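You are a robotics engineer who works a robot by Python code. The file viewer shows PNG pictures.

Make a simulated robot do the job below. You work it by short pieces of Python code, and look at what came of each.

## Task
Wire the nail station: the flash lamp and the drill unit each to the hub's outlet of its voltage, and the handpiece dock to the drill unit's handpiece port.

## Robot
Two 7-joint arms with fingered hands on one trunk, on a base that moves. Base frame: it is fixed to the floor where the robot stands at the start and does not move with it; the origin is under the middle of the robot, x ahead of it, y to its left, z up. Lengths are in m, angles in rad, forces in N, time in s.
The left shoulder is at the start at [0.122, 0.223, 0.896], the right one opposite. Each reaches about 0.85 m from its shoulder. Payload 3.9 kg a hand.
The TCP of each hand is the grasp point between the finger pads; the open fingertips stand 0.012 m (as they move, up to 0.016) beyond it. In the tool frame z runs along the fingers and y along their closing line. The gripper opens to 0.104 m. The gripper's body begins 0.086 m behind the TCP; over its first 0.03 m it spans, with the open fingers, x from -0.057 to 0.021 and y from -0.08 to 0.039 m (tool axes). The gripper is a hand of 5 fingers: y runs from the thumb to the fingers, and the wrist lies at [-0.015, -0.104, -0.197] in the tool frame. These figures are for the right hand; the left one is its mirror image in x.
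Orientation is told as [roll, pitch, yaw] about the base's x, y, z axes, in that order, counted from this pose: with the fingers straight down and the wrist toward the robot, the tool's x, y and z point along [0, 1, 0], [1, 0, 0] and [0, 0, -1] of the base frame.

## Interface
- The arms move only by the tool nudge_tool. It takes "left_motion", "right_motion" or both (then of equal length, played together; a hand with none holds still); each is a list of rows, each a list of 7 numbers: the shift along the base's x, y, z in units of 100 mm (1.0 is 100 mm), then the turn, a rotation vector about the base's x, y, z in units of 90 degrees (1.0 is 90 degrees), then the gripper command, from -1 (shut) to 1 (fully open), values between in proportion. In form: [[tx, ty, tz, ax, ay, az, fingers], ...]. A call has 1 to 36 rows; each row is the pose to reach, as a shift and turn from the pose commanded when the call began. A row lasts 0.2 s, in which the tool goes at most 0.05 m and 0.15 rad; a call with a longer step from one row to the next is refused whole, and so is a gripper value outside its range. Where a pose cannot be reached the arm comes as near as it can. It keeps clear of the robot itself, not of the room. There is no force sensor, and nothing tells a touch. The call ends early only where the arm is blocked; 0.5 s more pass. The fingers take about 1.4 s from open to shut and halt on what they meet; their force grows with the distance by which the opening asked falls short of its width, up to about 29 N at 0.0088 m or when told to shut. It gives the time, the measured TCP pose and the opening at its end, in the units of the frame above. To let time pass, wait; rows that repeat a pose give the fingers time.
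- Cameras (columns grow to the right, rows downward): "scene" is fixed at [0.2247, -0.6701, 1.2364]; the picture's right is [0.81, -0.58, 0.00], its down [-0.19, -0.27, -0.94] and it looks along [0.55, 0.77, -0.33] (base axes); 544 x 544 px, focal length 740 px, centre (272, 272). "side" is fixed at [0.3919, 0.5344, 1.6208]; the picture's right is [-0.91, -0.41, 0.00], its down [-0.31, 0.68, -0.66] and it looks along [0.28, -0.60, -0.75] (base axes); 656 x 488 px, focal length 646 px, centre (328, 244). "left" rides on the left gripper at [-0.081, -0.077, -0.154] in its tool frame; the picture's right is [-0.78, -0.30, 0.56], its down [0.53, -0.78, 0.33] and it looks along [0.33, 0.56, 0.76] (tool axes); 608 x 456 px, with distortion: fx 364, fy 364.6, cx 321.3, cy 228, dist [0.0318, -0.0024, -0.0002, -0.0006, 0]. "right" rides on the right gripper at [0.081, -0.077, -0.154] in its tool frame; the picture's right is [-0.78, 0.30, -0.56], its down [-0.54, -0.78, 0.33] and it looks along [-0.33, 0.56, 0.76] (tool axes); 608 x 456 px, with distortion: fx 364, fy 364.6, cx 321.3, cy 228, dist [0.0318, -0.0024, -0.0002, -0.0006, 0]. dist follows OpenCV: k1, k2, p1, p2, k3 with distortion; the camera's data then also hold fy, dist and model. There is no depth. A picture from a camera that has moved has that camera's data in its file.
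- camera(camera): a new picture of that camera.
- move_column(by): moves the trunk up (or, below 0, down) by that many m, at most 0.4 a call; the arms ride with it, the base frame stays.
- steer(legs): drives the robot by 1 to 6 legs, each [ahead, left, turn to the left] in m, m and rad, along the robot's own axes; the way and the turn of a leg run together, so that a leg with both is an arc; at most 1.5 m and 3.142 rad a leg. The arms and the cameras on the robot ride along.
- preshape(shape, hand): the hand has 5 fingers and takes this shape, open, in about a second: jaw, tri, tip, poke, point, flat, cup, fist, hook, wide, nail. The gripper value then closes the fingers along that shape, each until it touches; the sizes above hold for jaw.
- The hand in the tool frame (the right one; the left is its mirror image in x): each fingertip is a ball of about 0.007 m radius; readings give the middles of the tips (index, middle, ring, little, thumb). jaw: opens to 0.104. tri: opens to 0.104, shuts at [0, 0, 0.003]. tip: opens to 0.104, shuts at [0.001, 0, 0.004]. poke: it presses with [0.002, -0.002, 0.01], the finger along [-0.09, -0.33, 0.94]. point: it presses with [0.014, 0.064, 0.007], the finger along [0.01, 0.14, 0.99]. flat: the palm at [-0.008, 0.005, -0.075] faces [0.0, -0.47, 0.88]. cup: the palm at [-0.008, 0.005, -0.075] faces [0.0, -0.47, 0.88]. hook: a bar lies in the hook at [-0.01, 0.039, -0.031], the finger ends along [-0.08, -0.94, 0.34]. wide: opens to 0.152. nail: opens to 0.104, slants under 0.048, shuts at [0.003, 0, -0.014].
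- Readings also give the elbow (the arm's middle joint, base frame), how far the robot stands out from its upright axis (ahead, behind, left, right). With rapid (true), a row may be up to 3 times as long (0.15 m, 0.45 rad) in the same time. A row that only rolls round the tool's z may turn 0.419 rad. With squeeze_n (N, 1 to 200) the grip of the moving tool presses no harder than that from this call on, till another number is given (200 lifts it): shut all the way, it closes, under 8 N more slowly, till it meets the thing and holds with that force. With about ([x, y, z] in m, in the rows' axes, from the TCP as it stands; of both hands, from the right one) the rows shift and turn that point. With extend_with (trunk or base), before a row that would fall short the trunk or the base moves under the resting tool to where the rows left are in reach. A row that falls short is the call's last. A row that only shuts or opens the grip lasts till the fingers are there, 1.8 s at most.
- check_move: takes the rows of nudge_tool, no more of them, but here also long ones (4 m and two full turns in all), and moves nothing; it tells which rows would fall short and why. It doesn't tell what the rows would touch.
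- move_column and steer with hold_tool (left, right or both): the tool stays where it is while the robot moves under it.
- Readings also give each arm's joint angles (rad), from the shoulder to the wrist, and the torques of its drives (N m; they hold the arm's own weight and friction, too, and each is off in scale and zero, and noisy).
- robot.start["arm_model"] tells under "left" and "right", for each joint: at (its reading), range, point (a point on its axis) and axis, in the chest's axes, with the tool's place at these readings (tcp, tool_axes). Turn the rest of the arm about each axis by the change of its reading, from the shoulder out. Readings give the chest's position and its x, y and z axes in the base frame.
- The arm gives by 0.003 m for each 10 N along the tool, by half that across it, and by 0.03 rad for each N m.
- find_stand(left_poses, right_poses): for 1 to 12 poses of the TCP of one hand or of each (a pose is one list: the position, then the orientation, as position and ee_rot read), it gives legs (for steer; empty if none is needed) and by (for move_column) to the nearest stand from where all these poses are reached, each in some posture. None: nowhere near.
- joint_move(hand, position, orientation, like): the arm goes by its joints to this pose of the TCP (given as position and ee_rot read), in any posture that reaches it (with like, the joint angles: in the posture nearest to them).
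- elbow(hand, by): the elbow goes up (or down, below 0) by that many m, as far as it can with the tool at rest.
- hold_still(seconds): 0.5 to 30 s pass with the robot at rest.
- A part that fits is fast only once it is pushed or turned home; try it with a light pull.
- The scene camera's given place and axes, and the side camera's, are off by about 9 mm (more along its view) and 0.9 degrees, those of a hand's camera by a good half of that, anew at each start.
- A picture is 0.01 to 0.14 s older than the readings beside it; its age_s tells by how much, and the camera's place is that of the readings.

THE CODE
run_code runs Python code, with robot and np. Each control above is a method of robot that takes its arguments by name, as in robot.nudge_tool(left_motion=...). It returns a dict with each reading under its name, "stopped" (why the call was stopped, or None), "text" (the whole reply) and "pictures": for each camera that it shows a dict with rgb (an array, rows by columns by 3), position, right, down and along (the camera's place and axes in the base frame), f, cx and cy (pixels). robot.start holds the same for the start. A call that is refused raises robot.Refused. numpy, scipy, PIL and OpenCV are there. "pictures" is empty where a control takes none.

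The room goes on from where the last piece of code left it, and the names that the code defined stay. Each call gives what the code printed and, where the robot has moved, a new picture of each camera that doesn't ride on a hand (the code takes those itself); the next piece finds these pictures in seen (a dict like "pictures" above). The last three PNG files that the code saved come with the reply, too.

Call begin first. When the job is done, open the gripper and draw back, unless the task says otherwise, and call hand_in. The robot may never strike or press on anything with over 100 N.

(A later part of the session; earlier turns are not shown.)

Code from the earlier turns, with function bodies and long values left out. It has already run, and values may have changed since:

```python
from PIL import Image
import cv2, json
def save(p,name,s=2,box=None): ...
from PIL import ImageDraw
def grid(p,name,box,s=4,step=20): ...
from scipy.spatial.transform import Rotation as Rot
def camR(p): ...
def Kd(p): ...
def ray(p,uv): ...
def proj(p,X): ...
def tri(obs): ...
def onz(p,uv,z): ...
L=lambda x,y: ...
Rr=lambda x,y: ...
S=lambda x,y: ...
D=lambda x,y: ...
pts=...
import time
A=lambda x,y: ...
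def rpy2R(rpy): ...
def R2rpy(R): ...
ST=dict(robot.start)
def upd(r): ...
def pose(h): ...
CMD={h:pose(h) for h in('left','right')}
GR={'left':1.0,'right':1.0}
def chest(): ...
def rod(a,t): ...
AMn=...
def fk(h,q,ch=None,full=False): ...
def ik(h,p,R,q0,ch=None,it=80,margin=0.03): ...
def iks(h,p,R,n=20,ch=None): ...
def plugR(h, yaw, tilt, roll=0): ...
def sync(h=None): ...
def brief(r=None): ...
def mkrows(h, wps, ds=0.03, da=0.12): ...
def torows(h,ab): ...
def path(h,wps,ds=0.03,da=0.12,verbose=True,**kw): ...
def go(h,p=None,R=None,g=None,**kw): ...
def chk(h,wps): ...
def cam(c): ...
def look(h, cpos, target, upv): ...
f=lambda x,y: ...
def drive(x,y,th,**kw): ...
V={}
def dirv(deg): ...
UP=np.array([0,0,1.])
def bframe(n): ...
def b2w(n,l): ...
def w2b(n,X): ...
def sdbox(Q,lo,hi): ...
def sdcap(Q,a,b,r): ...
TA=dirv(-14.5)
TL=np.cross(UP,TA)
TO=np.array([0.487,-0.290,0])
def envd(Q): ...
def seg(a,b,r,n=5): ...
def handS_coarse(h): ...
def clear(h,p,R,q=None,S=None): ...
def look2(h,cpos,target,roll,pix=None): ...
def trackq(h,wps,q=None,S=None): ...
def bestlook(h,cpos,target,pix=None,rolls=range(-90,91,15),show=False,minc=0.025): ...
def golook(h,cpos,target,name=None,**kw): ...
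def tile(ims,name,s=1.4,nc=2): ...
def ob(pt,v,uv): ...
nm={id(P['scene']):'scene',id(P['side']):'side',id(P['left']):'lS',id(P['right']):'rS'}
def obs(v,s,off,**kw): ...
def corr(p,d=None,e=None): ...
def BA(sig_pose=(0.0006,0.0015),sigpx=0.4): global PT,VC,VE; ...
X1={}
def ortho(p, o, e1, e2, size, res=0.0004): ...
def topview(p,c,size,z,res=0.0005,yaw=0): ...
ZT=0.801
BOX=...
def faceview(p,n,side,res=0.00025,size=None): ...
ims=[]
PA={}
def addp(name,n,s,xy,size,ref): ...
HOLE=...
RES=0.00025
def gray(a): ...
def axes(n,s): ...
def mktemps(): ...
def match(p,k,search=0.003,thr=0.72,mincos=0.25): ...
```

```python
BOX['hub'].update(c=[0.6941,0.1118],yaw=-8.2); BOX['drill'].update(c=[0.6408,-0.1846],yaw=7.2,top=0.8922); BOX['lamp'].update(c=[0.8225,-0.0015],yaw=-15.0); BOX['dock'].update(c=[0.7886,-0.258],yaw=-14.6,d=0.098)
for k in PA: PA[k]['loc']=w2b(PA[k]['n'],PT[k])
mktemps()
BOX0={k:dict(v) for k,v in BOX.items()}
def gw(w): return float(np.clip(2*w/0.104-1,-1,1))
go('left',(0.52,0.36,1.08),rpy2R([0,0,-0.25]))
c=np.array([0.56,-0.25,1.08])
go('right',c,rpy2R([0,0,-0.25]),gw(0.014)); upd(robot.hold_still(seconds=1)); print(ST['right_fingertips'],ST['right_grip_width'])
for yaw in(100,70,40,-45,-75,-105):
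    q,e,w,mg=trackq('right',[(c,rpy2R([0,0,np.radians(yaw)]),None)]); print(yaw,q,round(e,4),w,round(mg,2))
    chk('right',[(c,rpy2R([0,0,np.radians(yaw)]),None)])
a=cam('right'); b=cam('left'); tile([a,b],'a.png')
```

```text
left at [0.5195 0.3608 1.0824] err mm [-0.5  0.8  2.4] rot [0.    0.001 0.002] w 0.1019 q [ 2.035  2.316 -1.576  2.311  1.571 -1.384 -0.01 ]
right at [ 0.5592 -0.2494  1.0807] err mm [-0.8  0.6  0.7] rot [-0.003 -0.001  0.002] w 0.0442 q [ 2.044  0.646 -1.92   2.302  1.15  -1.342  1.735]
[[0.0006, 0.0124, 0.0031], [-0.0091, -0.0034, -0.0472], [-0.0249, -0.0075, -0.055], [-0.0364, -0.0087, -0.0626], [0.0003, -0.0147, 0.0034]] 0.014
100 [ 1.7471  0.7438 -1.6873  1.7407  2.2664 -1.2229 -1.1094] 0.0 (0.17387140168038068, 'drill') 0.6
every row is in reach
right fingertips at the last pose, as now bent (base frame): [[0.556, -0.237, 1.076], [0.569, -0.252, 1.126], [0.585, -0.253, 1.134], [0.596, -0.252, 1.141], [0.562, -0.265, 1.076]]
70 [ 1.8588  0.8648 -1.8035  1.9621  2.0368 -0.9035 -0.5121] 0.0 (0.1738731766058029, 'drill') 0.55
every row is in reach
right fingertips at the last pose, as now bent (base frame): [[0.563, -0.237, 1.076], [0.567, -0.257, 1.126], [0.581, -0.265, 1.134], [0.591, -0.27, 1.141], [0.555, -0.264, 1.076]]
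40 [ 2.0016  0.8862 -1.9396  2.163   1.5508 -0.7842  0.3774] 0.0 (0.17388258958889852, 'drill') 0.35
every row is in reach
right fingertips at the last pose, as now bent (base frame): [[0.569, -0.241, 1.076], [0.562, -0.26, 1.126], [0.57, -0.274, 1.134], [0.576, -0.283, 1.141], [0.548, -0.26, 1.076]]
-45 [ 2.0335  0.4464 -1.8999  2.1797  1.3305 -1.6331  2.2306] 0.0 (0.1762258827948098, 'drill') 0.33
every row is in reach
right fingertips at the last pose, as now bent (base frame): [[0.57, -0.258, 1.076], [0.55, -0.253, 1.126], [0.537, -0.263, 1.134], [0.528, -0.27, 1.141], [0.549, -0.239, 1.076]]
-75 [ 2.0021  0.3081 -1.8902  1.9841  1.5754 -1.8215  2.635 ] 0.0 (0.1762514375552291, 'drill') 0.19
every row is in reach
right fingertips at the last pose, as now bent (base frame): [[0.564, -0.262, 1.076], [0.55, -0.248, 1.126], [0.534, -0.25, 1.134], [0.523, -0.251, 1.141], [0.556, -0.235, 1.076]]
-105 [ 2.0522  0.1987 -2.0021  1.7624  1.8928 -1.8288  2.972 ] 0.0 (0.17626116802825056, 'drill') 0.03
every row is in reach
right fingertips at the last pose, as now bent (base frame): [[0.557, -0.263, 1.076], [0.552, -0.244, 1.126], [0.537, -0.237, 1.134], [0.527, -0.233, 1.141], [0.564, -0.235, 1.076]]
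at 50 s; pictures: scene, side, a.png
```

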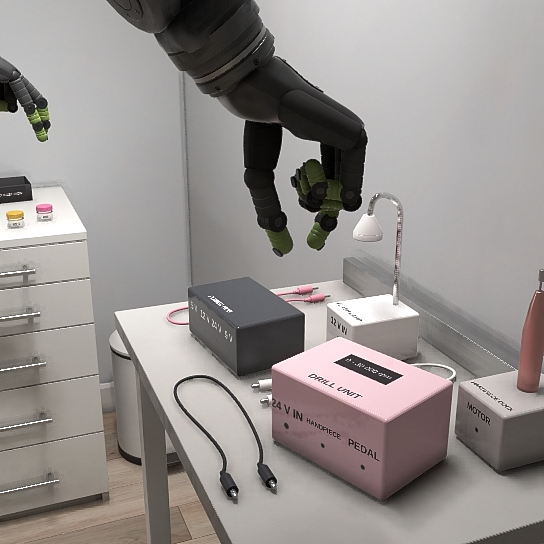

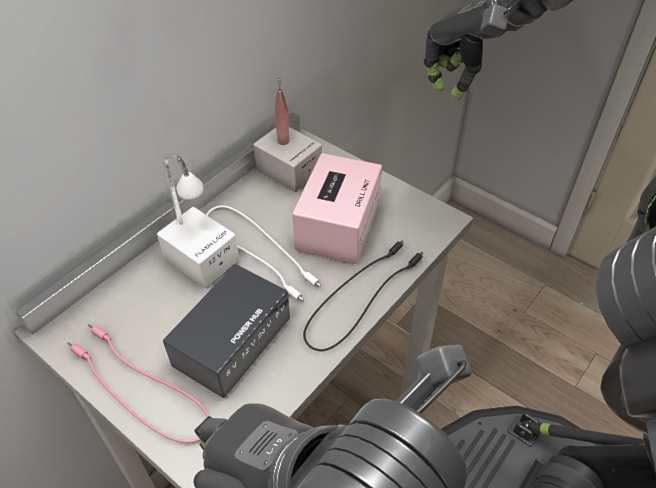

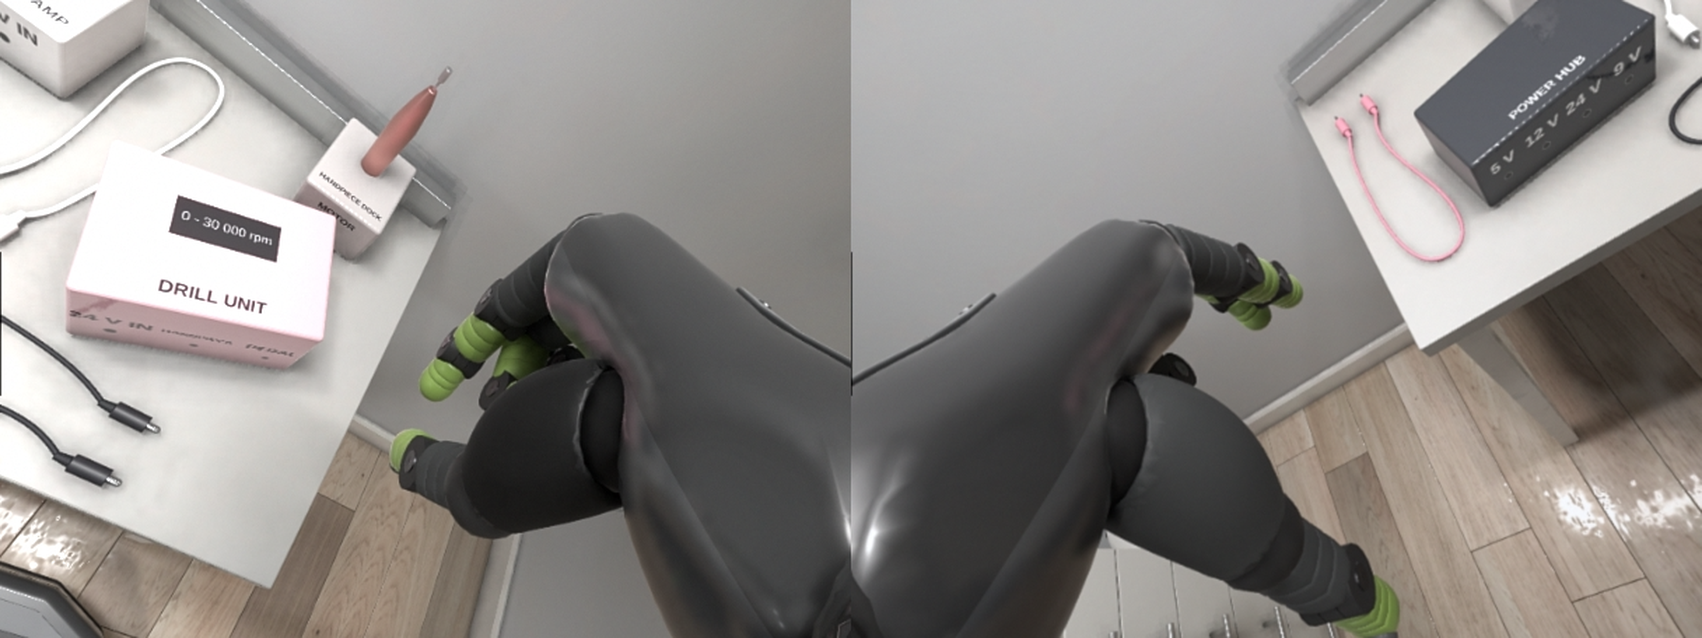

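```python
SIL=[]
for yaw,pit,rol in[(-15,0,0),(10,0,0),(35,0,0),(55,0,0),(75,0,0),(100,0,0),(100,0,25),(55,25,0),(10,25,0),(-35,0,0),(-55,0,0),(-80,0,0),(-100,0,0),(-90,0,25),(-45,0,30)]:
    R=rpy2R(np.radians([rol,pit,yaw]))
    q,e,w,mg=trackq('right',[(c,R,None)])
    if e>1e-3: print('skip',yaw,pit,rol); continue
    ok=go('right',c,R)
    if not ok: break
    SIL.append((corr(cam('scene')),pose('right')))
tile([s[0]['rgb'][:300,80:480] for s in SIL],'a.png',1,4)
```

```text
right at [ 0.5583 -0.2506  1.0795] err mm [-1.7 -0.6 -0.5] rot [-0.005 -0.003  0.004] w 0.017 q [ 2.042  0.642 -1.92   2.3    1.147 -1.347  1.745]
right at [ 0.5585 -0.2509  1.0796] err mm [-1.5 -0.9 -0.4] rot [-0.005 -0.005 -0.002] w 0.017 q [ 2.047  0.796 -1.937  2.292  1.183 -1.051  1.227]
right at [ 0.5609 -0.2501  1.0805] err mm [ 0.9 -0.1  0.5] rot [-0.    -0.005  0.001] w 0.017 q [ 2.025  0.883 -1.944  2.197  1.463 -0.808  0.541]
right at [ 0.5597 -0.2514  1.0784] err mm [-0.3 -1.4 -1.6] rot [ 0.003 -0.008  0.001] w 0.017 q [ 1.943  0.897 -1.88   2.08   1.813 -0.798 -0.094]
right at [ 0.5594 -0.2493  1.0787] err mm [-0.6  0.7 -1.3] rot [ 0.002 -0.003  0.001] w 0.017 q [ 1.827  0.857 -1.766  1.936  2.082 -0.949 -0.623]
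right at [ 0.5598 -0.2494  1.0791] err mm [-0.2  0.6 -0.9] rot [ 0.005 -0.002  0.002] w 0.017 q [ 1.751  0.75  -1.676  1.751  2.267 -1.223 -1.103]
right at [ 0.5591 -0.2502  1.0777] err mm [-0.9 -0.2 -2.3] rot [ 0.003 -0.001 -0.001] w 0.017 q [ 1.7    0.522 -1.728  1.381  2.456 -1.574 -1.023]
right at [ 0.5589 -0.2498  1.0782] err mm [-1.1  0.2 -1.8] rot [ 0.001 -0.005  0.002] w 0.017 q [ 2.098  0.559 -2.005  1.878  1.958 -1.105 -0.033]
right at [ 0.5598 -0.2504  1.0789] err mm [-0.2 -0.4 -1.1] rot [ 0.    -0.002 -0.002] w 0.017 q [ 2.225  0.52  -2.159  1.936  1.876 -1.044  0.812]
right at [ 0.5605 -0.2492  1.0782] err mm [ 0.5  0.8 -1.8] rot [-0.01  -0.007 -0.001] w 0.017 q [ 2.382  0.333 -2.246  2.238  1.391 -1.194  2.182]
right at [ 0.5603 -0.2494  1.0785] err mm [ 0.3  0.6 -1.5] rot [-0.007 -0.004  0.004] w 0.017 q [ 2.356  0.23  -2.217  2.131  1.588 -1.342  2.405]
right at [ 0.561  -0.2489  1.0781] err mm [ 1.   1.1 -1.9] rot [-0.004 -0.001  0.   ] w 0.017 q [ 2.194  0.208 -2.086  1.953  1.749 -1.635  2.681]
right at [ 0.5606 -0.2495  1.078 ] err mm [ 0.6  0.5 -2. ] rot [-0.007  0.001 -0.001] w 0.017 q [ 2.157  0.161 -2.1    1.805  1.925 -1.719  2.887]
skip -90 0 25
right at [ 0.5584 -0.2484  1.0796] err mm [-1.6  1.6 -0.4] rot [-0.005 -0.005  0.003] w 0.017 q [ 2.084  0.709 -2.061  2.487  0.857 -1.34   2.642]
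at 70 s; pictures: scene, side, a.png
```

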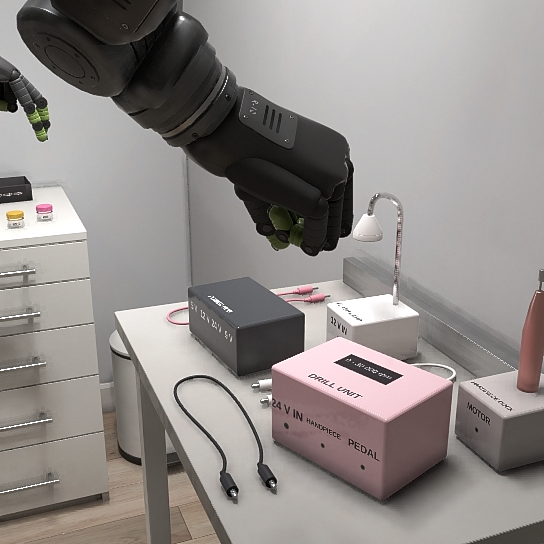

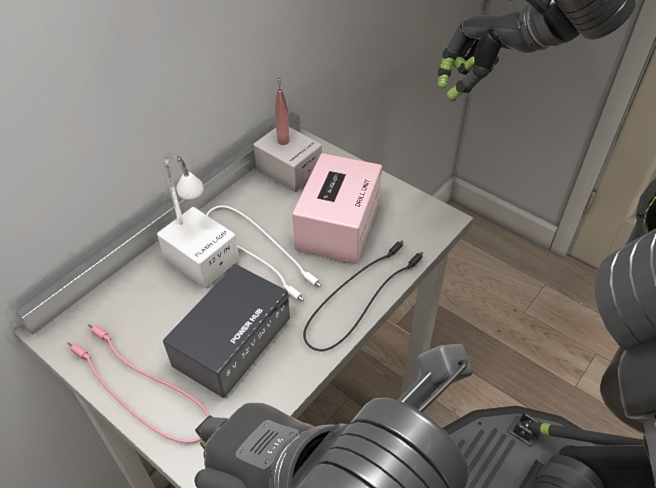

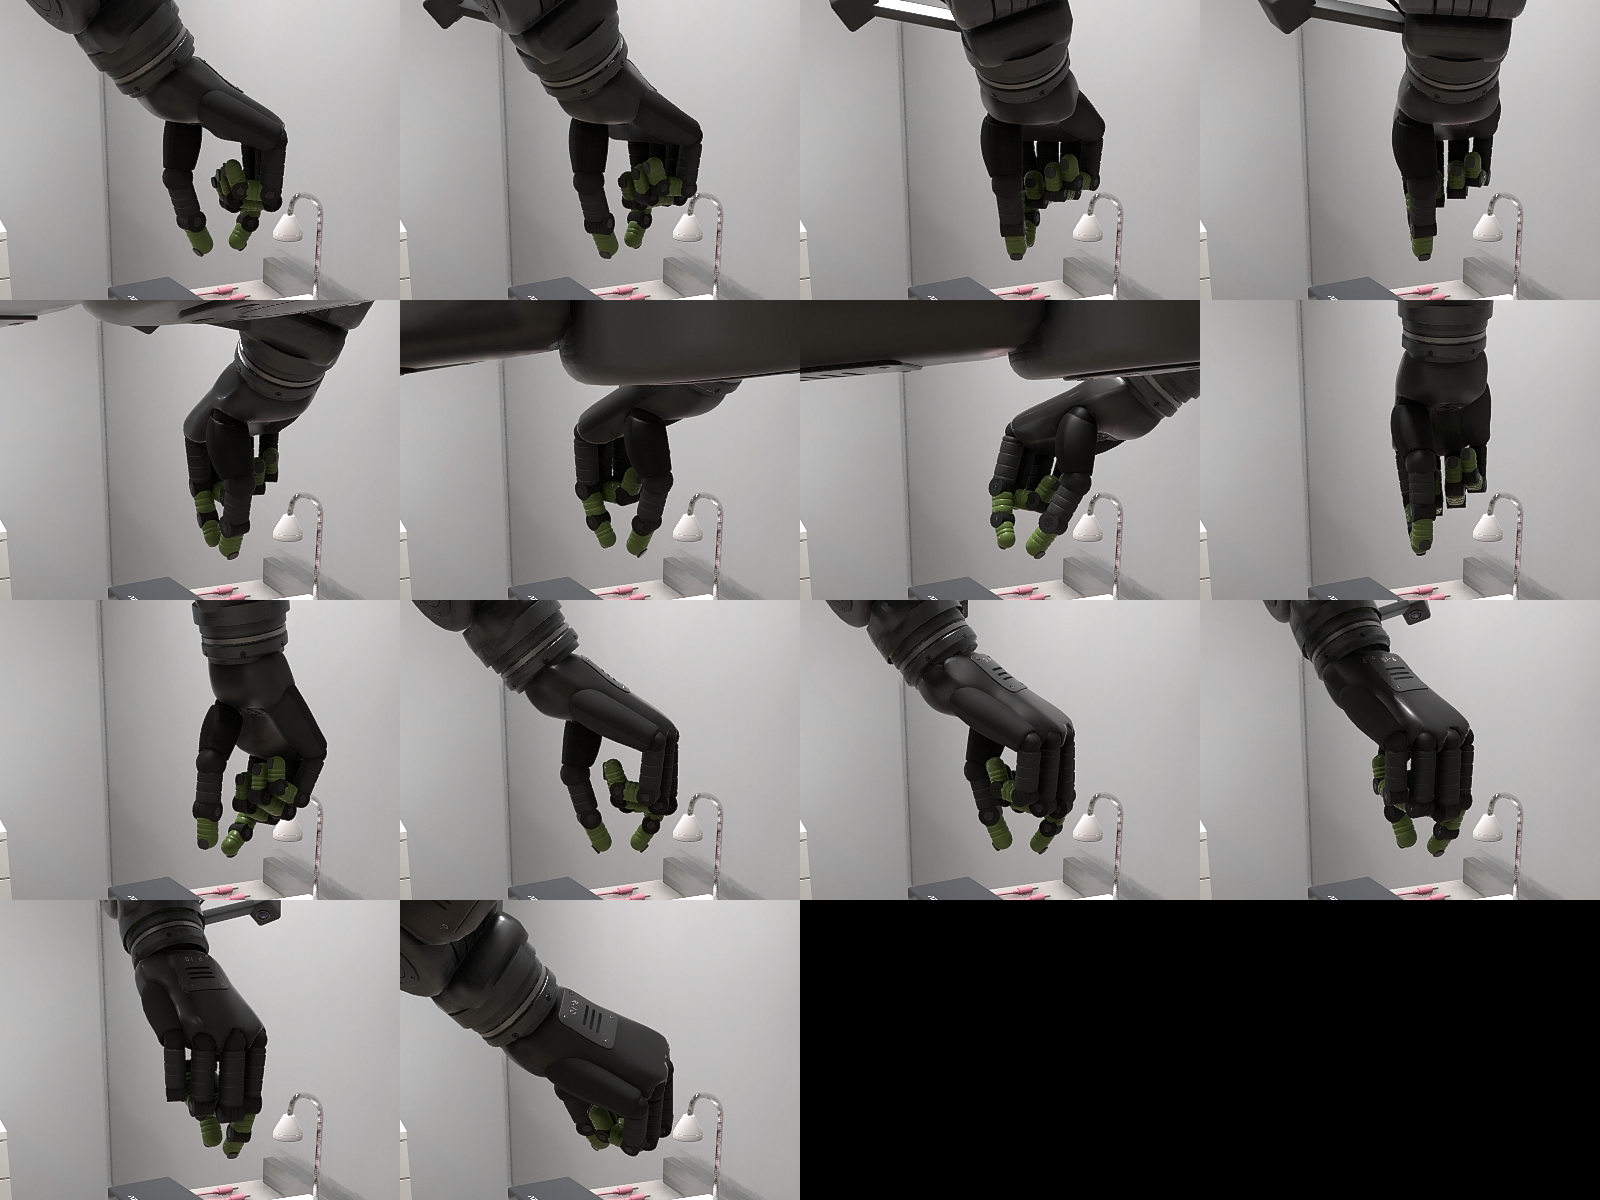

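```python
from scipy import ndimage as ndi
go('right',c,rpy2R([0,0,-0.25]))
vx=0.002
gx,gy,gz=np.arange(-0.08,0.13,vx),np.arange(-0.15,0.075,vx),np.arange(-0.2,0.025,vx)
G=np.stack(np.meshgrid(gx,gy,gz,indexing='ij'),-1).reshape(-1,3)
miss=np.zeros(len(G),int)
for im,(p,R) in SIL:
    a=im['rgb'].astype(int); m=(a.mean(2)<105)|((a[...,1]-a[...,2])>25)
    m=ndi.binary_closing(np.pad(m,3,mode='edge'),iterations=1)[3:-3,3:-3]
    lab,n=ndi.label(~m); sz=ndi.sum(~m,lab,range(1,n+1)); 
    for i,s in enumerate(sz):
        if s<400: m[lab==i+1]=True
    uv=proj(im,p+G@R.T).astype(int); ins=(uv[:,0]>=0)&(uv[:,0]<544)&(uv[:,1]>=0)&(uv[:,1]<544)
    miss[ins]+=~m[uv[ins,1],uv[ins,0]]
occ=(miss<=0).reshape(len(gx),len(gy),len(gz))
lab,n=ndi.label(occ); sz=ndi.sum(occ,lab,range(1,n+1)); occ=np.isin(lab,np.where(sz>100)[0]+1)
surf=occ&~ndi.binary_erosion(occ); HP=G[surf.ravel()]; print(len(HP))
def scat(Pn,i,j,rg,s=3000):
    W=int((rg[1]-rg[0])*s);H=int((rg[3]-rg[2])*s); im=Image.new('RGB',(W,H),'white'); d=ImageDraw.Draw(im)
    k=3-i-j; lo,hi=Pn[:,k].min(),Pn[:,k].max()
    for q in Pn[np.argsort(Pn[:,k])]:
        x=(q[i]-rg[0])*s;y=(q[j]-rg[2])*s; g=int(220*(q[k]-lo)/(hi-lo)); d.rectangle([x-3,y-3,x+3,y+3],fill=(g,g,g))
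    for t in np.arange(-0.2,0.2,0.02):
        x=(t-rg[0])*s;y=(t-rg[2])*s; d.line([(x,0),(x,H)],fill=(255,0,0) if abs(t)>1e-6 else (0,0,255)); d.line([(0,y),(W,y)],fill=(255,0,0) if abs(t)>1e-6 else (0,0,255)); d.text((x+2,2),'%d'%round(t*1000),fill=(0,0,255)); d.text((2,y+2),'%d'%round(t*1000),fill=(0,0,255))
    return im
tile([scat(HP,1,2,(-0.15,0.08,-0.2,0.03)),scat(HP,0,2,(-0.09,0.14,-0.2,0.03))],'a.png',1)
```

```text
right at [ 0.5592 -0.2493  1.0795] err mm [-0.8  0.7 -0.5] rot [-0.001 -0.002  0.003] w 0.017 q [ 2.225  0.581 -2.103  2.299  1.199 -1.185  1.794]
31273
at 72 s; pictures: scene, side, a.png
```

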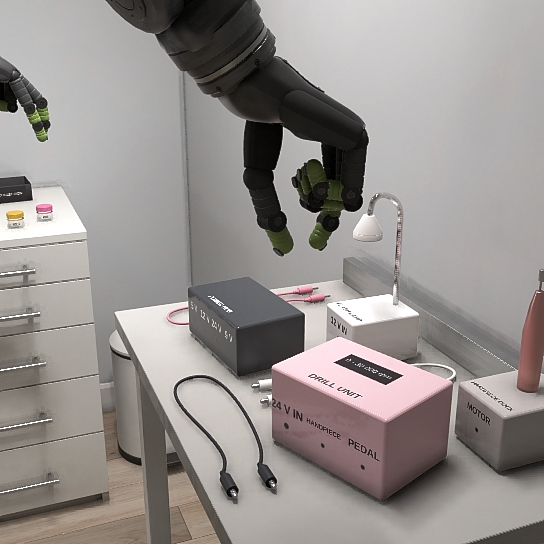

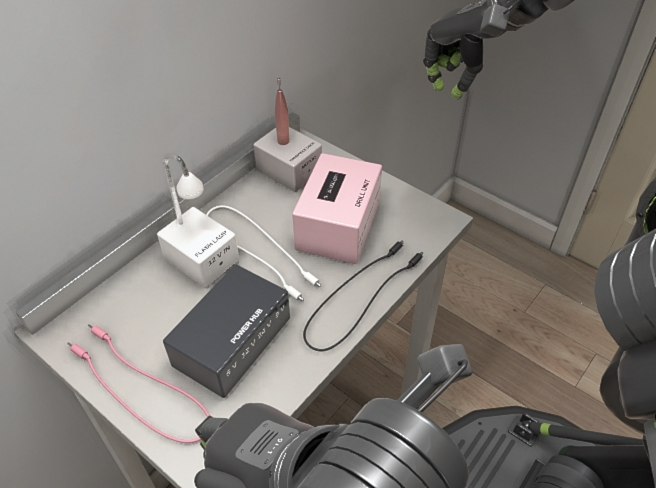

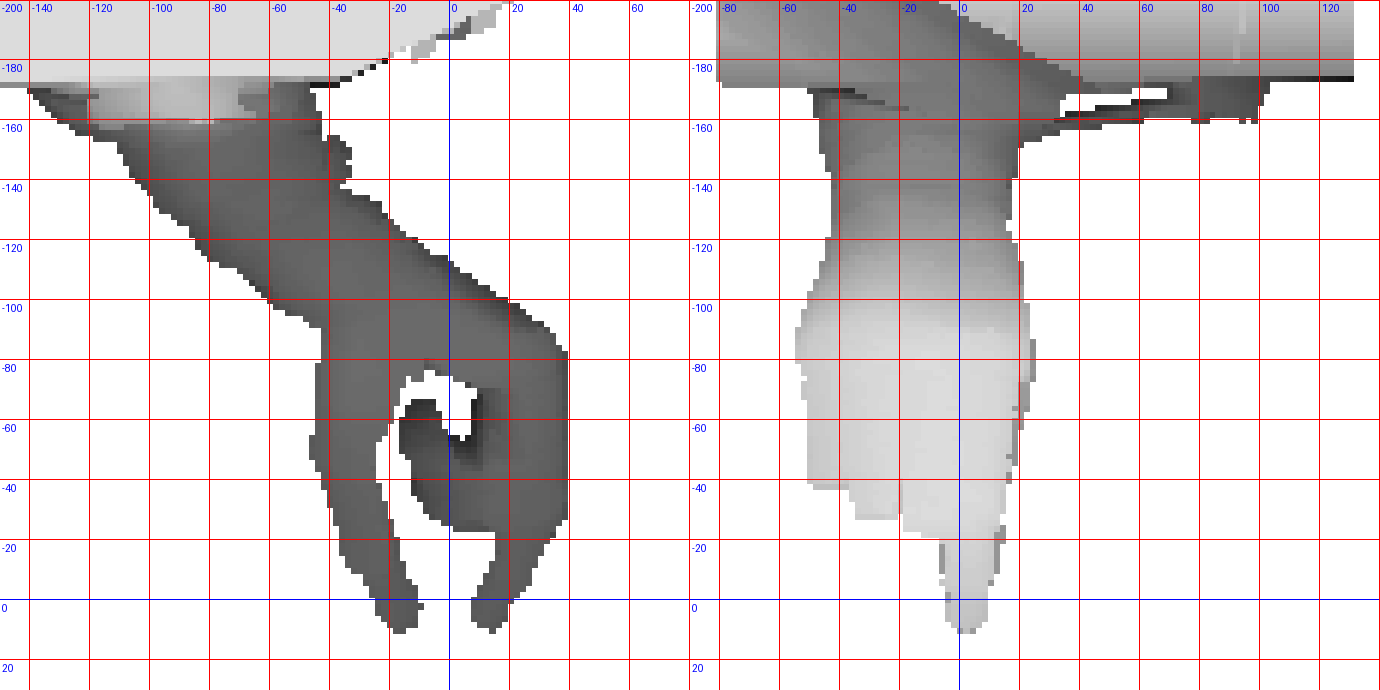

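```python
HPs=HP[(HP[:,2]>-0.152)]; 
key=np.round(HPs/0.004).astype(int); _,ii=np.unique(key,axis=0,return_index=True); HPs=HPs[ii]-[0.0015,0,0]
def handS(h,extra=0.0):
    Q=HPs.copy(); Q[:,1]+=np.sign(Q[:,1])*extra*np.clip((Q[:,2]+0.09)/0.09,0,1)*(Q[:,0]>-0.008)
    s=np.vstack([np.c_[Q,np.full(len(Q),0.0015)],np.array(seg((-0.015,-0.082,-0.168),(-0.015,-0.104,-0.197),0.048,2)+[(0.086,-0.086,-0.167,0.022)]+seg((0.02,-0.09,-0.175),(0.07,-0.09,-0.175),0.014,3))])
    if h=='left': s[:,0]*=-1
    return s
print(len(HPs))
def gview(p,o,e1,e2,size,res=0.0001,step=0.005,label=''):
    im=Image.fromarray(ortho(p,np.array(o,float),e1,e2,size,res)); d=ImageDraw.Draw(im); cx,cy=im.width//2,im.height//2; n=step/res
    for i in range(-30,31):
        for j in range(-30,31):
            x=cx+i*n;y=cy+j*n; d.ellipse([x-1,y-1,x+1,y+1],fill=(255,0,0) if i and j else (0,255,0))
    d.text((3,3),label,fill=(255,255,0))
    return im
def axview(p,c,a,size=(0.07,0.03),res=0.0001,label=''):
    # plane through the axis (c,a) facing the camera; a runs to the right
    c=np.array(c,float); v=c-p['position']; n=v-(v@a)*a; n/=np.linalg.norm(n)
    return gview(p,c,a,np.cross(n,a),size,res,label=label)
ZP=0.8072
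PL={'b1':(X1['b1tip'],-103),'b2':(X1['b2tip'],-103),'w1':(X1['w1tip'],163),'w2':(X1['w2tip'],163),'p1':(X1['p1tip'],-8),'p2':(X1['p2tip'],-8)}
ims=[]
for k,vs in[('b1',['r1','r2','r3']),('b2',['rS','rB','side']),('w1',['r5','l4','r4']),('w2',['r5','l0','r4']),('p1',['r5','l0','scene']),('p2',['side','l0','scene'])]:
    t,y=PL[k]; a=dirv(y)
    for v in vs: ims.append(axview(VC[v],np.array([t[0],t[1],ZP])-0.023*a,a,size=(0.065,0.028),res=0.000125,label=k+' '+v))
tile(ims,'a.png',1,3)
```

```text
3246
at 72 s; pictures: a.png
```

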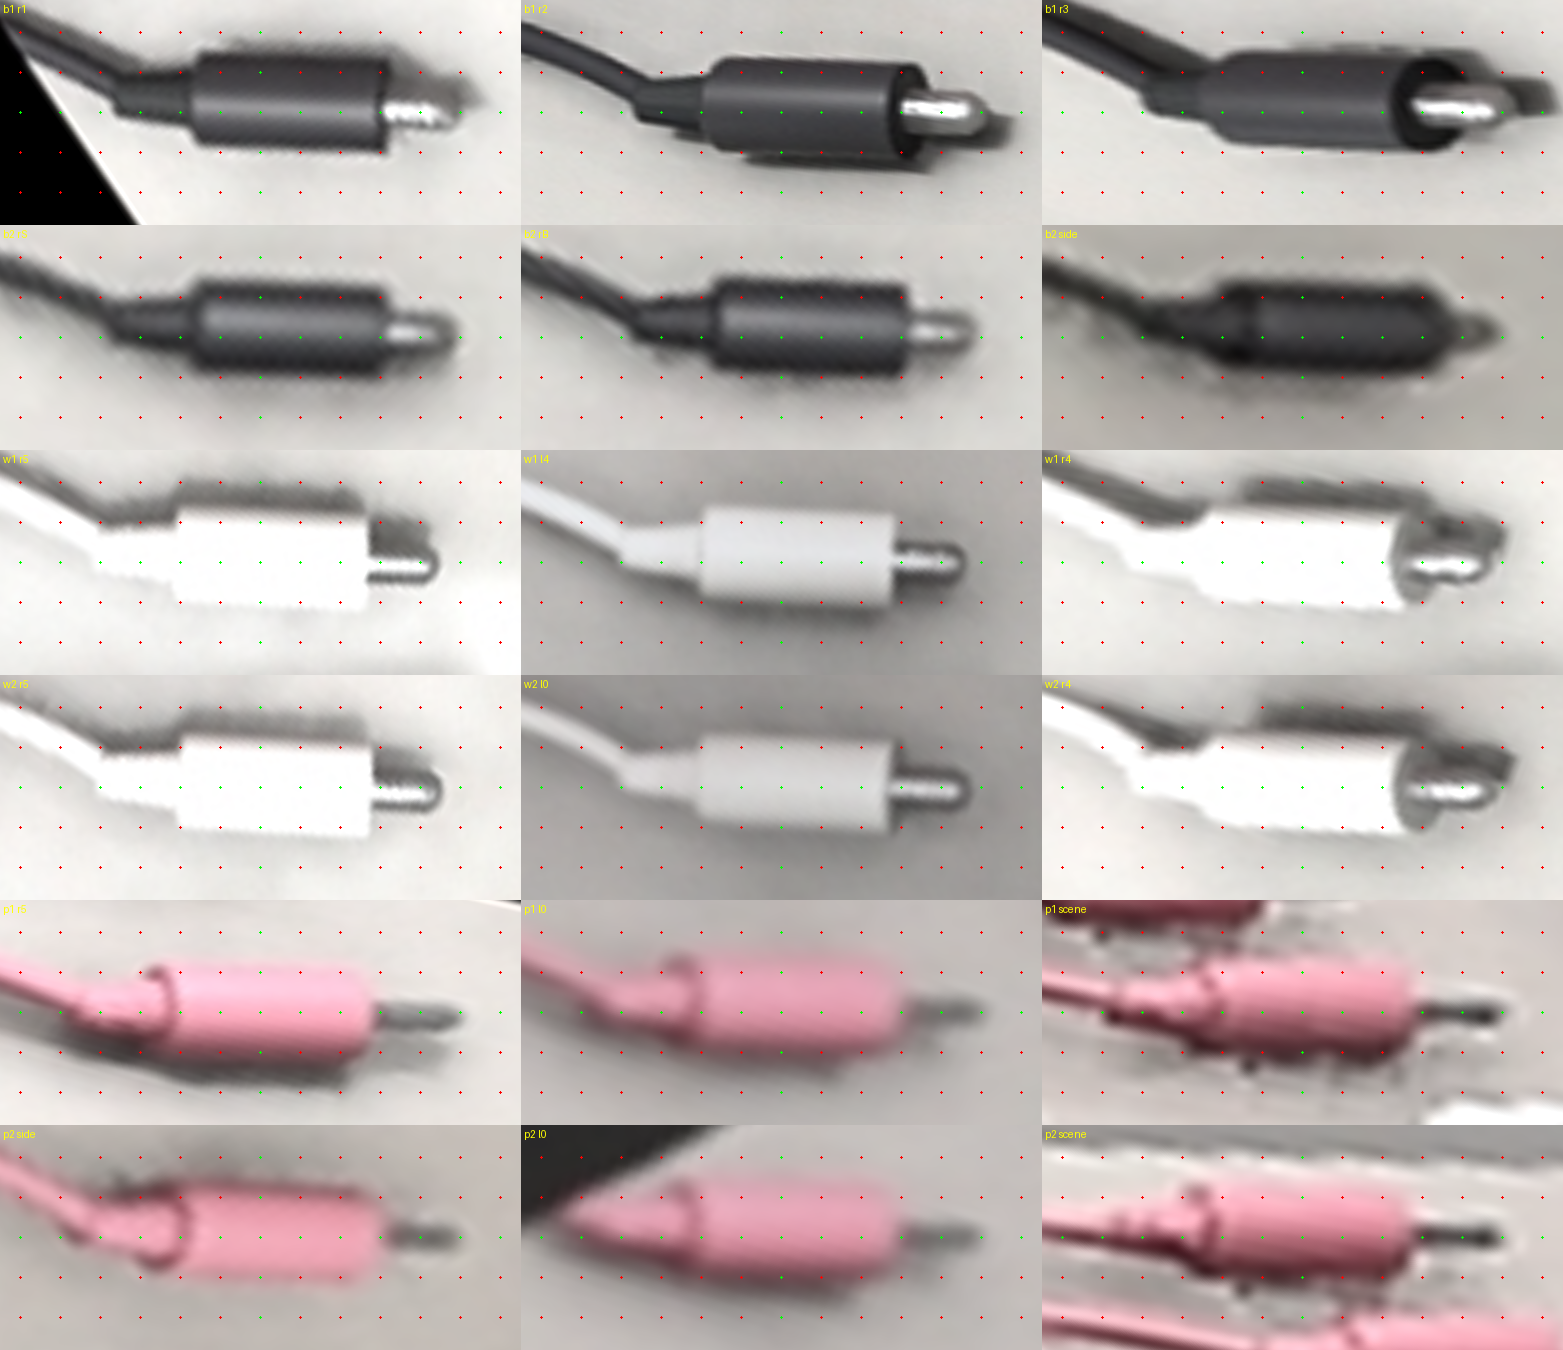

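```python
ZP=0.8067
def left_of(a): return np.cross(UP,a)
def mk(k,al,lat,yaw):
    t,y=PL[k]; a=dirv(y); return np.array([t[0],t[1],ZP])+(al-0.023)*a+lat*left_of(a),dirv(yaw)
PLG={'b1':mk('b1',0.004,0.0012,-105),'b2':mk('b2',0.0035,0.001,-105),'w1':mk('w1',0.002,0.0007,160.5),'w2':mk('w2',0.002,0.0003,160.5),'p1':mk('p1',0.0005,0.0,-9.5),'p2':mk('p2',0.0005,0.0003,-9.5)}
for k in PLG: print(k,PLG[k])
def hd(a): return np.degrees(np.arctan2(a[1],a[0]))
def graspose(h,c,a,tilt,roll=0,back=0.002,dz=0.001):
    R=plugR(h,hd(a),tilt,roll); return c-back*a+dz*UP-R@np.array([0,0,0.003]),R
def clr(h,p,R,S,skip=()):
    Q=p+S[:,:3]@R.T; d={k:float((v-S[:,3]).min()) for k,v in envd(Q).items() if k not in skip}
    ks=sorted(d,key=d.get)[:2]; return ' '.join('%s %.0f'%(k,d[k]*1000) for k in ks)
SO={h:handS(h,0.004) for h in('left','right')}; SC={h:handS(h,0) for h in('left','right')}
for h,k in[('left','b1'),('left','b2'),('right','w1'),('right','w2'),('right','p1'),('left','p1'),('left','p2')]:
    for roll in(-10,0,10):
        print(h,k,'roll',roll,[(t,clr(h,*graspose(h,*PLG[k],t,roll),SO[h],('table',))) for t in(0,15,25,35)])
def holepos(k): return b2w(PA[k]['n'],PA[k]['loc']),dirv(BOX[PA[k]['n']]['yaw'])
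for h,k in[('left','hub24'),('left','d24'),('right','lamp'),('right','dock')]:
    X,a=holepos(k)
    for roll in(0,20,40):
        print(h,k,'roll',roll,[(t,clr(h,*graspose(h,X-0.012*a,a,t,roll),SC[h]),clr(h,*graspose(h,X-0.026*a,a,t,roll),SC[h])) for t in(10,20,30)])
```

```text
b1 (array([ 0.5856, -0.1651,  0.8067]), array([-0.2588, -0.9659,  0.    ]))
b2 (array([ 0.5466, -0.1541,  0.8067]), array([-0.2588, -0.9659,  0.    ]))
w1 (array([ 0.6992, -0.0115,  0.8067]), array([-0.9426,  0.3338,  0.    ]))
w2 (array([ 0.6867, -0.0478,  0.8067]), array([-0.9426,  0.3338,  0.    ]))
p1 (array([0.9339, 0.1737, 0.8067]), array([ 0.9863, -0.165 ,  0.    ]))
p2 (array([0.9413, 0.2125, 0.8067]), array([ 0.9863, -0.165 ,  0.    ]))
left b1 roll -10 [(0, 'drill -7 hub 156'), (15, 'drill -13 hub 135'), (25, 'drill -15 hub 124'), (35, 'drill -15 hub 116')]
left b1 roll 0 [(0, 'drill 5 hub 158'), (15, 'drill -2 hub 137'), (25, 'drill -6 hub 126'), (35, 'drill -8 hub 118')]
left b1 roll 10 [(0, 'drill 13 hub 161'), (15, 'drill 9 hub 140'), (25, 'drill 4 hub 129'), (35, 'drill 0 hub 120')]
left b2 roll -10 [(0, 'drill 30 hub 163'), (15, 'drill 24 hub 145'), (25, 'drill 22 hub 136'), (35, 'drill 21 hub 128')]
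left b2 roll 0 [(0, 'drill 42 hub 169'), (15, 'drill 35 hub 149'), (25, 'drill 32 hub 140'), (35, 'drill 30 hub 131')]
left b2 roll 10 [(0, 'drill 51 hub 174'), (15, 'drill 46 hub 155'), (25, 'drill 42 hub 145'), (35, 'drill 39 hub 135')]
right w1 roll -10 [(0, 'hub 5 drill 8'), (15, 'drill -5 hub 6'), (25, 'drill -10 hub 7'), (35, 'drill -9 hub 8')]
right w1 roll 0 [(0, 'hub -2 drill 27'), (15, 'hub -0 drill 11'), (25, 'hub 1 drill 1'), (35, 'hub 2 drill 2')]
right w1 roll 10 [(0, 'hub -10 drill 46'), (15, 'hub -7 drill 29'), (25, 'hub -5 drill 19'), (35, 'hub -3 lamp 13')]
right w2 roll -10 [(0, 'drill -1 hub 42'), (15, 'drill -11 hub 44'), (25, 'drill -17 hub 45'), (35, 'drill -20 dock 29')]
right w2 roll 0 [(0, 'drill 8 hub 35'), (15, 'drill -4 hub 37'), (25, 'drill -8 hub 39'), (35, 'drill -12 lamp 32')]
right w2 roll 10 [(0, 'drill 16 hub 27'), (15, 'drill 5 hub 31'), (25, 'drill -2 lamp 32'), (35, 'drill -4 lamp 26')]
right p1 roll -10 [(0, 'wall 8 rail 55'), (15, 'hub 52 wall 55'), (25, 'hub 41 rail 62'), (35, 'hub 32 rail 62')]
right p1 roll 0 [(0, 'wall 5 rail 54'), (15, 'hub 51 wall 52'), (25, 'hub 39 rail 62'), (35, 'hub 30 rail 62')]
right p1 roll 10 [(0, 'wall 3 rail 52'), (15, 'wall 49 hub 50'), (25, 'hub 37 rail 62'), (35, 'hub 28 rail 62')]
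left p1 roll -10 [(0, 'wall -7 rail 52'), (15, 'wall 40 hub 56'), (25, 'hub 38 rail 61'), (35, 'hub 23 rail 61')]
left p1 roll 0 [(0, 'wall -10 lamparm 25'), (15, 'lamparm 26 wall 37'), (25, 'hub 37 lamparm 38'), (35, 'hub 21 lamparm 55')]
left p1 roll 10 [(0, 'wall -12 lamparm -8'), (15, 'lamparm -5 wall 34'), (25, 'lamparm 15 hub 31'), (35, 'hub 5 lamp 33')]
left p2 roll -10 [(0, 'wall -4 rail 54'), (15, 'wall 43 rail 63'), (25, 'hub 51 rail 64'), (35, 'hub 32 rail 64')]
left p2 roll 0 [(0, 'wall -7 rail 53'), (15, 'wall 40 hub 62'), (25, 'hub 43 rail 64'), (35, 'hub 22 rail 64')]
left p2 roll 10 [(0, 'wall -10 lamparm 30'), (15, 'lamparm 32 wall 37'), (25, 'hub 32 lamparm 46'), (35, 'hub 6 lamp 61')]
left hub24 roll 0 [(10, 'hub 4 table 22', 'hub 18 table 22'), (20, 'hub 7 table 22', 'hub 21 table 22'), (30, 'hub 7 table 22', 'hub 21 table 22')]
left hub24 roll 20 [(10, 'hub 4 table 16', 'table 16 hub 18'), (20, 'hub 7 table 16', 'table 16 hub 21'), (30, 'hub 7 table 17', 'table 17 hub 21')]
left hub24 roll 40 [(10, 'drill -9 hub 4', 'drill 3 table 12'), (20, 'hub 7 drill 8', 'drill 10 table 12'), (30, 'hub 7 drill 12', 'table 12 drill 14')]
left d24 roll 0 [(10, 'drill 4 table 21', 'drill 18 table 21'), (20, 'drill 7 table 22', 'drill 21 table 22'), (30, 'drill 7 table 22', 'drill 21 table 22')]
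left d24 roll 20 [(10, 'drill 4 table 16', 'table 16 drill 18'), (20, 'drill 7 table 16', 'table 16 drill 21'), (30, 'drill 7 table 16', 'table 16 drill 21')]
left d24 roll 40 [(10, 'drill 4 table 12', 'table 12 drill 18'), (20, 'drill 7 table 12', 'table 12 drill 21'), (30, 'drill 7 table 12', 'table 12 drill 21')]
right lamp roll 0 [(10, 'hub -6 lamp 4', 'hub -7 lamp 18'), (20, 'hub -9 lamp 7', 'hub -10 lamp 21'), (30, 'hub -12 lamp 7', 'hub -12 lamp 21')]
right lamp roll 20 [(10, 'lamparm -8 lamp 4', 'lamparm -2 hub 3'), (20, 'hub 2 lamp 7', 'hub -1 table 18'), (30, 'hub -3 lamp 7', 'hub -5 table 19')]
right lamp roll 40 [(10, 'lamp 4 table 15', 'hub 5 table 15'), (20, 'lamp 7 hub 12', 'hub 2 table 15'), (30, 'hub 6 lamp 7', 'hub -2 table 14')]
right dock roll 0 [(10, 'drill -21 dock 4', 'drill -24 dock 18'), (20, 'drill -25 dock 7', 'drill -29 dock 21'), (30, 'drill -30 dock 7', 'drill -33 dock 21')]
right dock roll 20 [(10, 'drill -8 dock 4', 'drill -13 table 18'), (20, 'drill -13 dock 7', 'drill -18 table 18'), (30, 'drill -19 dock 7', 'drill -24 table 19')]
right dock roll 40 [(10, 'drill 1 dock 4', 'drill -8 table 14'), (20, 'drill -4 dock 7', 'drill -11 table 14'), (30, 'drill -10 dock 7', 'drill -15 table 14')]
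at 72 s; pictures: none, as the robot has not moved
```

```python
def servo(h,p,R,n=3,tol=0.0006,rtol=0.004,verbose=True,**kw):
    # drive the measured pose to (p,R)
    for i in range(n):
        pm,Rm=pose(h); e=p-pm; er=Rot.from_matrix(R@Rm.T).as_rotvec()
        if np.linalg.norm(e)<tol and np.linalg.norm(er)<rtol: break
        if np.linalg.norm(e)>0.008 or np.linalg.norm(er)>0.04: print('servo: error too large',e,er); break
        go(h,CMD[h][0]+e,Rot.from_rotvec(er).as_matrix()@CMD[h][1],verbose=False,**kw)
    pm,Rm=pose(h)
    if verbose: print('servo',h,'left over mm',np.round((pm-p)*1000,1),np.round(Rot.from_matrix(Rm@R.T).as_rotvec(),3),'cmd off',np.round((CMD[h][0]-p)*1000,1))
go('right',(0.50,-0.50,1.15),rpy2R([0,0,-0.25]))
r=upd(robot.preshape(shape='tip',hand='left')); GR['left']=1.0
c,a=PLG['b1']; pg,Rg=graspose('left',c,a,15,8)
X,ah=holepos('hub24'); pi_,Ri=graspose('left',X-0.03*ah,ah,15,0)
wps=[((0.60,0.10,1.05),rpy2R([0,0,-0.25]),gw(0.026)),(pg+[-0.01,0,0.14],Rg,None)]
print(trackq('left',wps,S=SO['left']))
print(trackq('left',wps+[(pg,Rg,None)],S=SO['left']))
print(trackq('left',wps+[(pg,Rg,None),(pg+[-0.01,0,0.1],Rg,None),(pi_+[-0.03,0,0.06],Ri,None),(pi_,Ri,None)],S=SO['left']))
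path('left',wps)
a_=corr(cam('left')); save(a_,'a.png',2)
```

```text
right at [ 0.4999 -0.5017  1.149 ] err mm [-0.1 -1.7 -1. ] rot [ 0.001 -0.003  0.004] w 0.017 q [ 2.405  1.47  -2.046  2.168  1.415 -1.318  0.717]
(array([ 1.6097,  0.3847, -2.0512,  2.2166,  0.4427, -1.311 ,  2.2216]), np.float64(0.018626221397400222), (0.06625500557094423, 'drill'), np.float64(0.29664363328026466))
(array([ 1.3171,  0.318 , -2.2043,  1.9107,  0.1155, -1.1785,  2.322 ]), np.float64(0.018626221397400222), (-0.004941937092870606, 'table'), np.float64(0.36129039491953785))
(array([ 1.0118,  0.7115, -1.5855,  1.87  ,  0.6628, -1.9233,  2.9581]), np.float64(0.021481641923306257), (-0.004941937092870606, 'table'), np.float64(0.04385753748760868))
!! stopped: None err [-0.0227  0.419   0.1207] [0.2894 0.0701 0.0318]
t: 79.3
left_position: [0.5532, 0.2567, 1.0713]
left_ee_rot: [0.001, 0.002, -0.248]
left_grip_width: 0.0228
left_shape: tip
left_fingertips: [[-0.0002, 0.0183, 0.004], [0.0096, -0.0038, -0.0471], [0.0252, -0.0071, -0.0551], [0.0368, -0.0072, -0.0623], [-0.0003, -0.0208, 0.0032]]
left_joint angles: [1.991, 2.058, -1.7, 2.506, 1.365, -1.288, 0.466]
left_joint torques: [0.15, -4.87, 4.09, 0.1, -0.46, 0.72, 0.04]
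left_elbow: [0.2269, 0.4748, 1.181]
left hand out of reach, approached as far as the arm can: row 5 (row 5: joint 4 at its end (1 is at the shoulder); short by 0.028 m and 0.0 rad)
right_
at 79 s; pictures: scene, side, a.png
```

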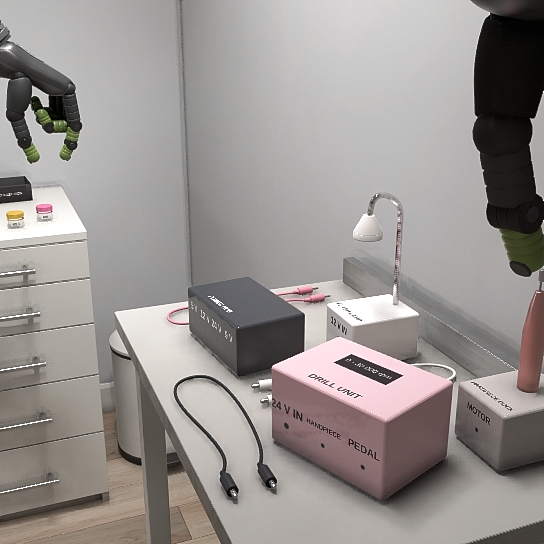

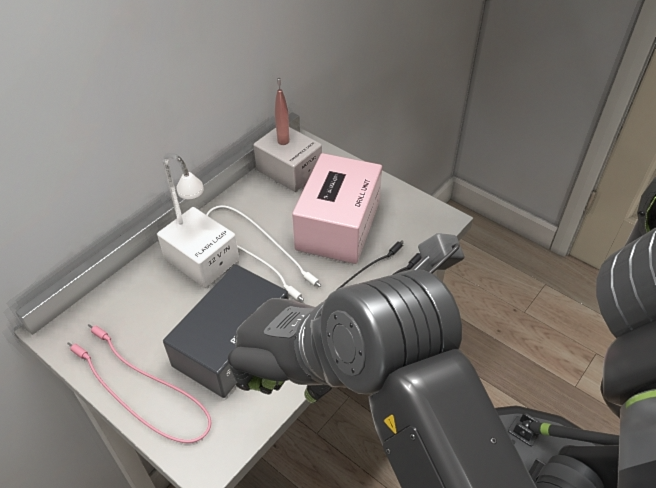

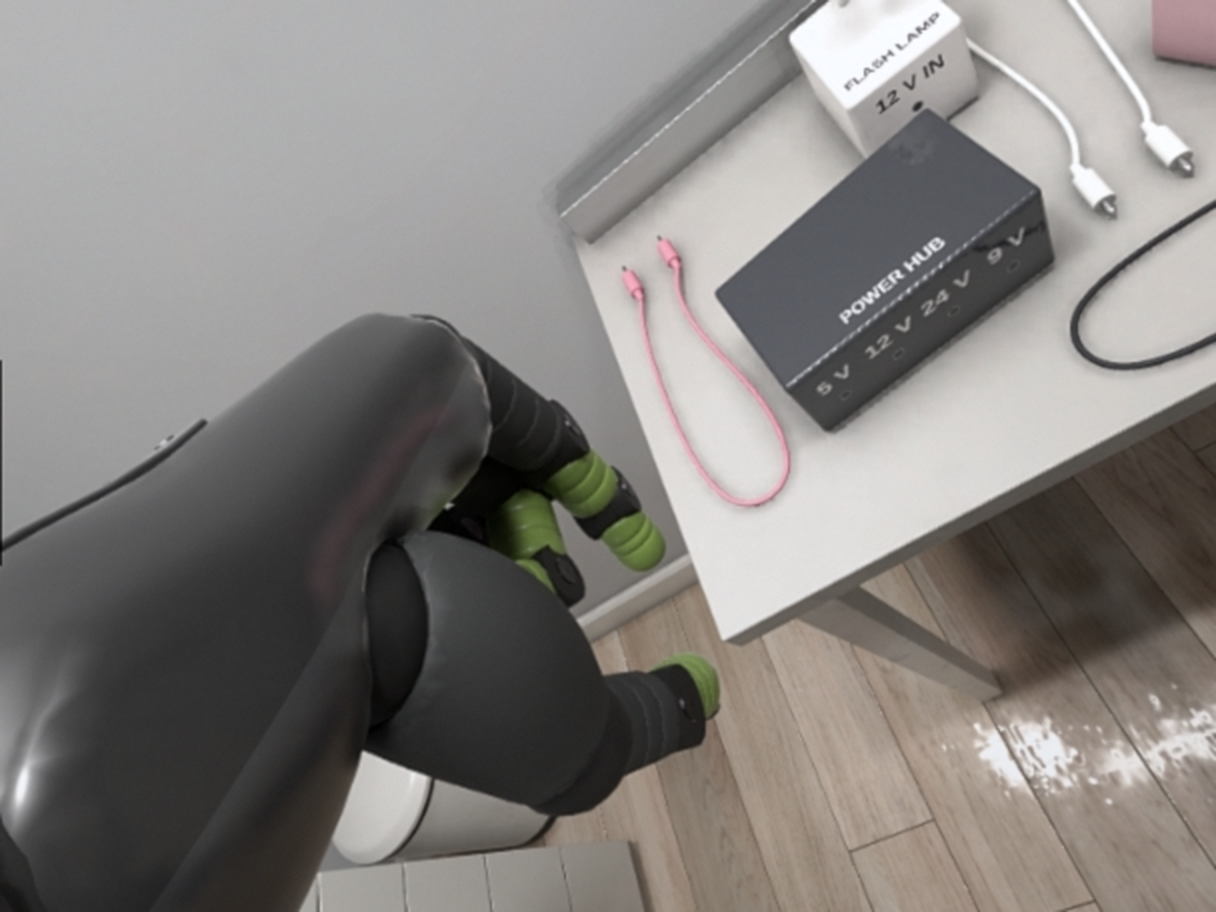

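```python
sync()
def path(h,wps,ds=0.03,da=0.12,verbose=True,check=True,**kw):
    ab=mkrows(h,wps,ds,da)
    for i in range(0,len(ab),36):
        ch=ab[i:i+36]; rows=torows(h,ch)
        if check and len(ch)>1:
            t=robot.check_move(**{h+'_motion':rows})['text']
            if 'every row is in reach' not in t: raise RuntimeError('not in reach: '+t[:700])
        r=upd(robot.nudge_tool(**{h+'_motion':rows},**kw))
        CMD[h]=(ch[-1][0],ch[-1][1]); GR[h]=ch[-1][2]
        pm,Rm=pose(h); ep=pm-CMD[h][0]; er=Rot.from_matrix(Rm@CMD[h][1].T).as_rotvec()
        odd=[l for l in r['text'].split('\n') if ':' not in l[:32] or 'reach' in l or 'block' in l]
        if r['stopped'] or 'out of reach' in r['text'] or np.linalg.norm(ep)>0.012:
            sync(h); raise RuntimeError('move fell short: %s %s %s %s'%(r['stopped'],ep,er,odd))
        if odd: print(odd)
    if verbose: print(h,'at',pm,'err mm',np.round(ep*1000,1),'rot',np.round(er,3),'w',ST[h+'_grip_width'],'q',np.round(ST[h+'_joint angles'],2))
    return True
def chest_at(b):
    bx,by,bt=ST['robot x, y, heading']; cp,cR=chest(); Rz=rod(UP,b[2]-bt)
    return np.array([b[0],b[1],0])+Rz@(cp-[bx,by,0]),Rz@cR
def tb(u,v,th): 
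    p=TO+u*TA+v*TL; return np.array([p[0],p[1],np.radians(-14.5+th)])
QN={'left':np.array([1.6,0.6,-1.8,1.9,1.0,-1.0,1.5]),'right':np.array([1.6,0.6,-1.8,1.9,1.0,-1.0,1.5])}
def evalbase(b,h,poses):
    ch=chest_at(b); q=QN[h].copy(); m=AMn[h]['rng']; mg=9; qs=[]
    p0,R0_=fk(h,q,ch)
    for p,R in poses:
        rv=Rot.from_matrix(R@R0_.T).as_rotvec(); n=max(1,int(np.linalg.norm(rv)/0.4))
        for i in range(1,n+1): q,e=ik(h,p0+(p-p0)*i/n,Rot.from_rotvec(rv*i/n).as_matrix()@R0_,q,ch,it=25)
        if e>1e-3: return -e,qs
        mg=min(mg,np.minimum(q-m[:,0],m[:,1]-q).min()); p0,R0_=p,R; qs.append(q)
    return mg,qs
def findbase(h,poses,us=(-0.32,-0.38,-0.44,-0.5),vs=(0.0,0.1,0.2,0.3,0.4,0.5,0.6),ths=(-25,0,25),n=6):
    res=[]
    for u in us:
        for v in vs:
            for th in ths:
                b=tb(u,v,th); mg,qs=evalbase(b,h,poses); res.append((mg,(u,v,th),qs))
    res.sort(key=lambda x:-x[0])
    for r in res[:n]: print(round(r[0],2),r[1],np.round(r[2][-1],2) if r[2] else None)
    return res
b=np.array(ST['robot x, y, heading']); print('now u,v',(np.r_[b[:2],0]-TO)@TA,(np.r_[b[:2],0]-TO)@TL)
c,a=PLG['b1']; X,ah=holepos('hub24')
cp=X-0.07*ah; cp[2]=ZP
t0=time.time()
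res=findbase('left',[graspose('left',c,a,5),graspose('left',cp,dirv(-30),5),graspose('left',cp,dirv(-30),30),graspose('left',X-0.02*ah,ah,30,-15)]); print(time.time()-t0)
```

```text
now u,v -0.3285235268108606 0.14960969999219198
0.5 (-0.44, 0.0, 25) [ 1.19  0.36 -1.6   1.06  0.7  -1.11  2.48]
0.43 (-0.38, 0.0, 25) [ 1.13  0.55 -1.56  1.38  0.6  -1.21  2.57]
0.34 (-0.32, 0.0, 25) [ 1.09  0.71 -1.58  1.64  0.54 -1.26  2.66]
0.33 (-0.5, 0.0, 0) [ 1.16  0.85 -1.61  1.29  0.74 -1.12  2.68]
0.33 (-0.5, 0.0, 25) [ 1.25  0.08 -1.74  0.55  0.95 -0.92  2.29]
0.28 (-0.44, 0.1, 25) [ 1.17  0.24 -1.62  1.17  0.63 -1.27  2.65]
1.5387976169586182
at 79 s; pictures: none, as the robot has not moved
```

```python
def driveuv(u,v,th,**kw):
    b=tb(u,v,th); return drive(*b,**kw)
driveuv(-0.42,0.07,12)
brief()
c,a=PLG['b1']; pg,Rg=graspose('left',c,a,5,2)
print(clr('left',pg,Rg,SO['left'],('table',)))
p,R=pose('left')
wps=[((0.56,0.10,1.02),rpy2R([0,0,-0.1]),gw(0.026)),(pg+[-0.005,0,0.10],Rg,None)]
print(trackq('left',wps,S=SO['left']))
path('left',wps)
a_=corr(cam('left')); save(a_,'a.png',2)
axview(a_,c,a,res=0.000125).save('b.png')
```

```text
base [0.1002, -0.1203, -0.046] stopped None stands [0.43, 0.335, 0.588, 0.617]
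t 81.7 stopped None
  left [0.3731 0.2636 1.0714] [ 0.004  0.001 -0.049] w 0.0249 q [ 1.99   2.059 -1.7    2.508  1.363 -1.288  0.466]
  right [ 0.4725 -0.4892  1.1492] [-0.001 -0.002 -0.048] w 0.017 q [ 2.407  1.473 -2.044  2.173  1.414 -1.321  0.719]
drill 5 hub 151
(array([ 1.5193,  0.3158, -1.9334,  1.7225,  0.7169, -0.9992,  1.5954]), np.float64(0.00469804288517299), (0.0356923561565857, 'drill'), np.float64(0.6322644240516957))
["left joints allow a turn about the tool's z of: [0.698, -2.618]"]
left at [ 0.5825 -0.1604  0.9099] err mm [ 1.4  2.5 -0.8] rot [-0.003  0.005  0.003] w 0.0249 q [ 1.47  0.34 -1.86  1.74  0.7  -1.04  1.55]
at 86 s; pictures: scene, side, a.png, b.png
```

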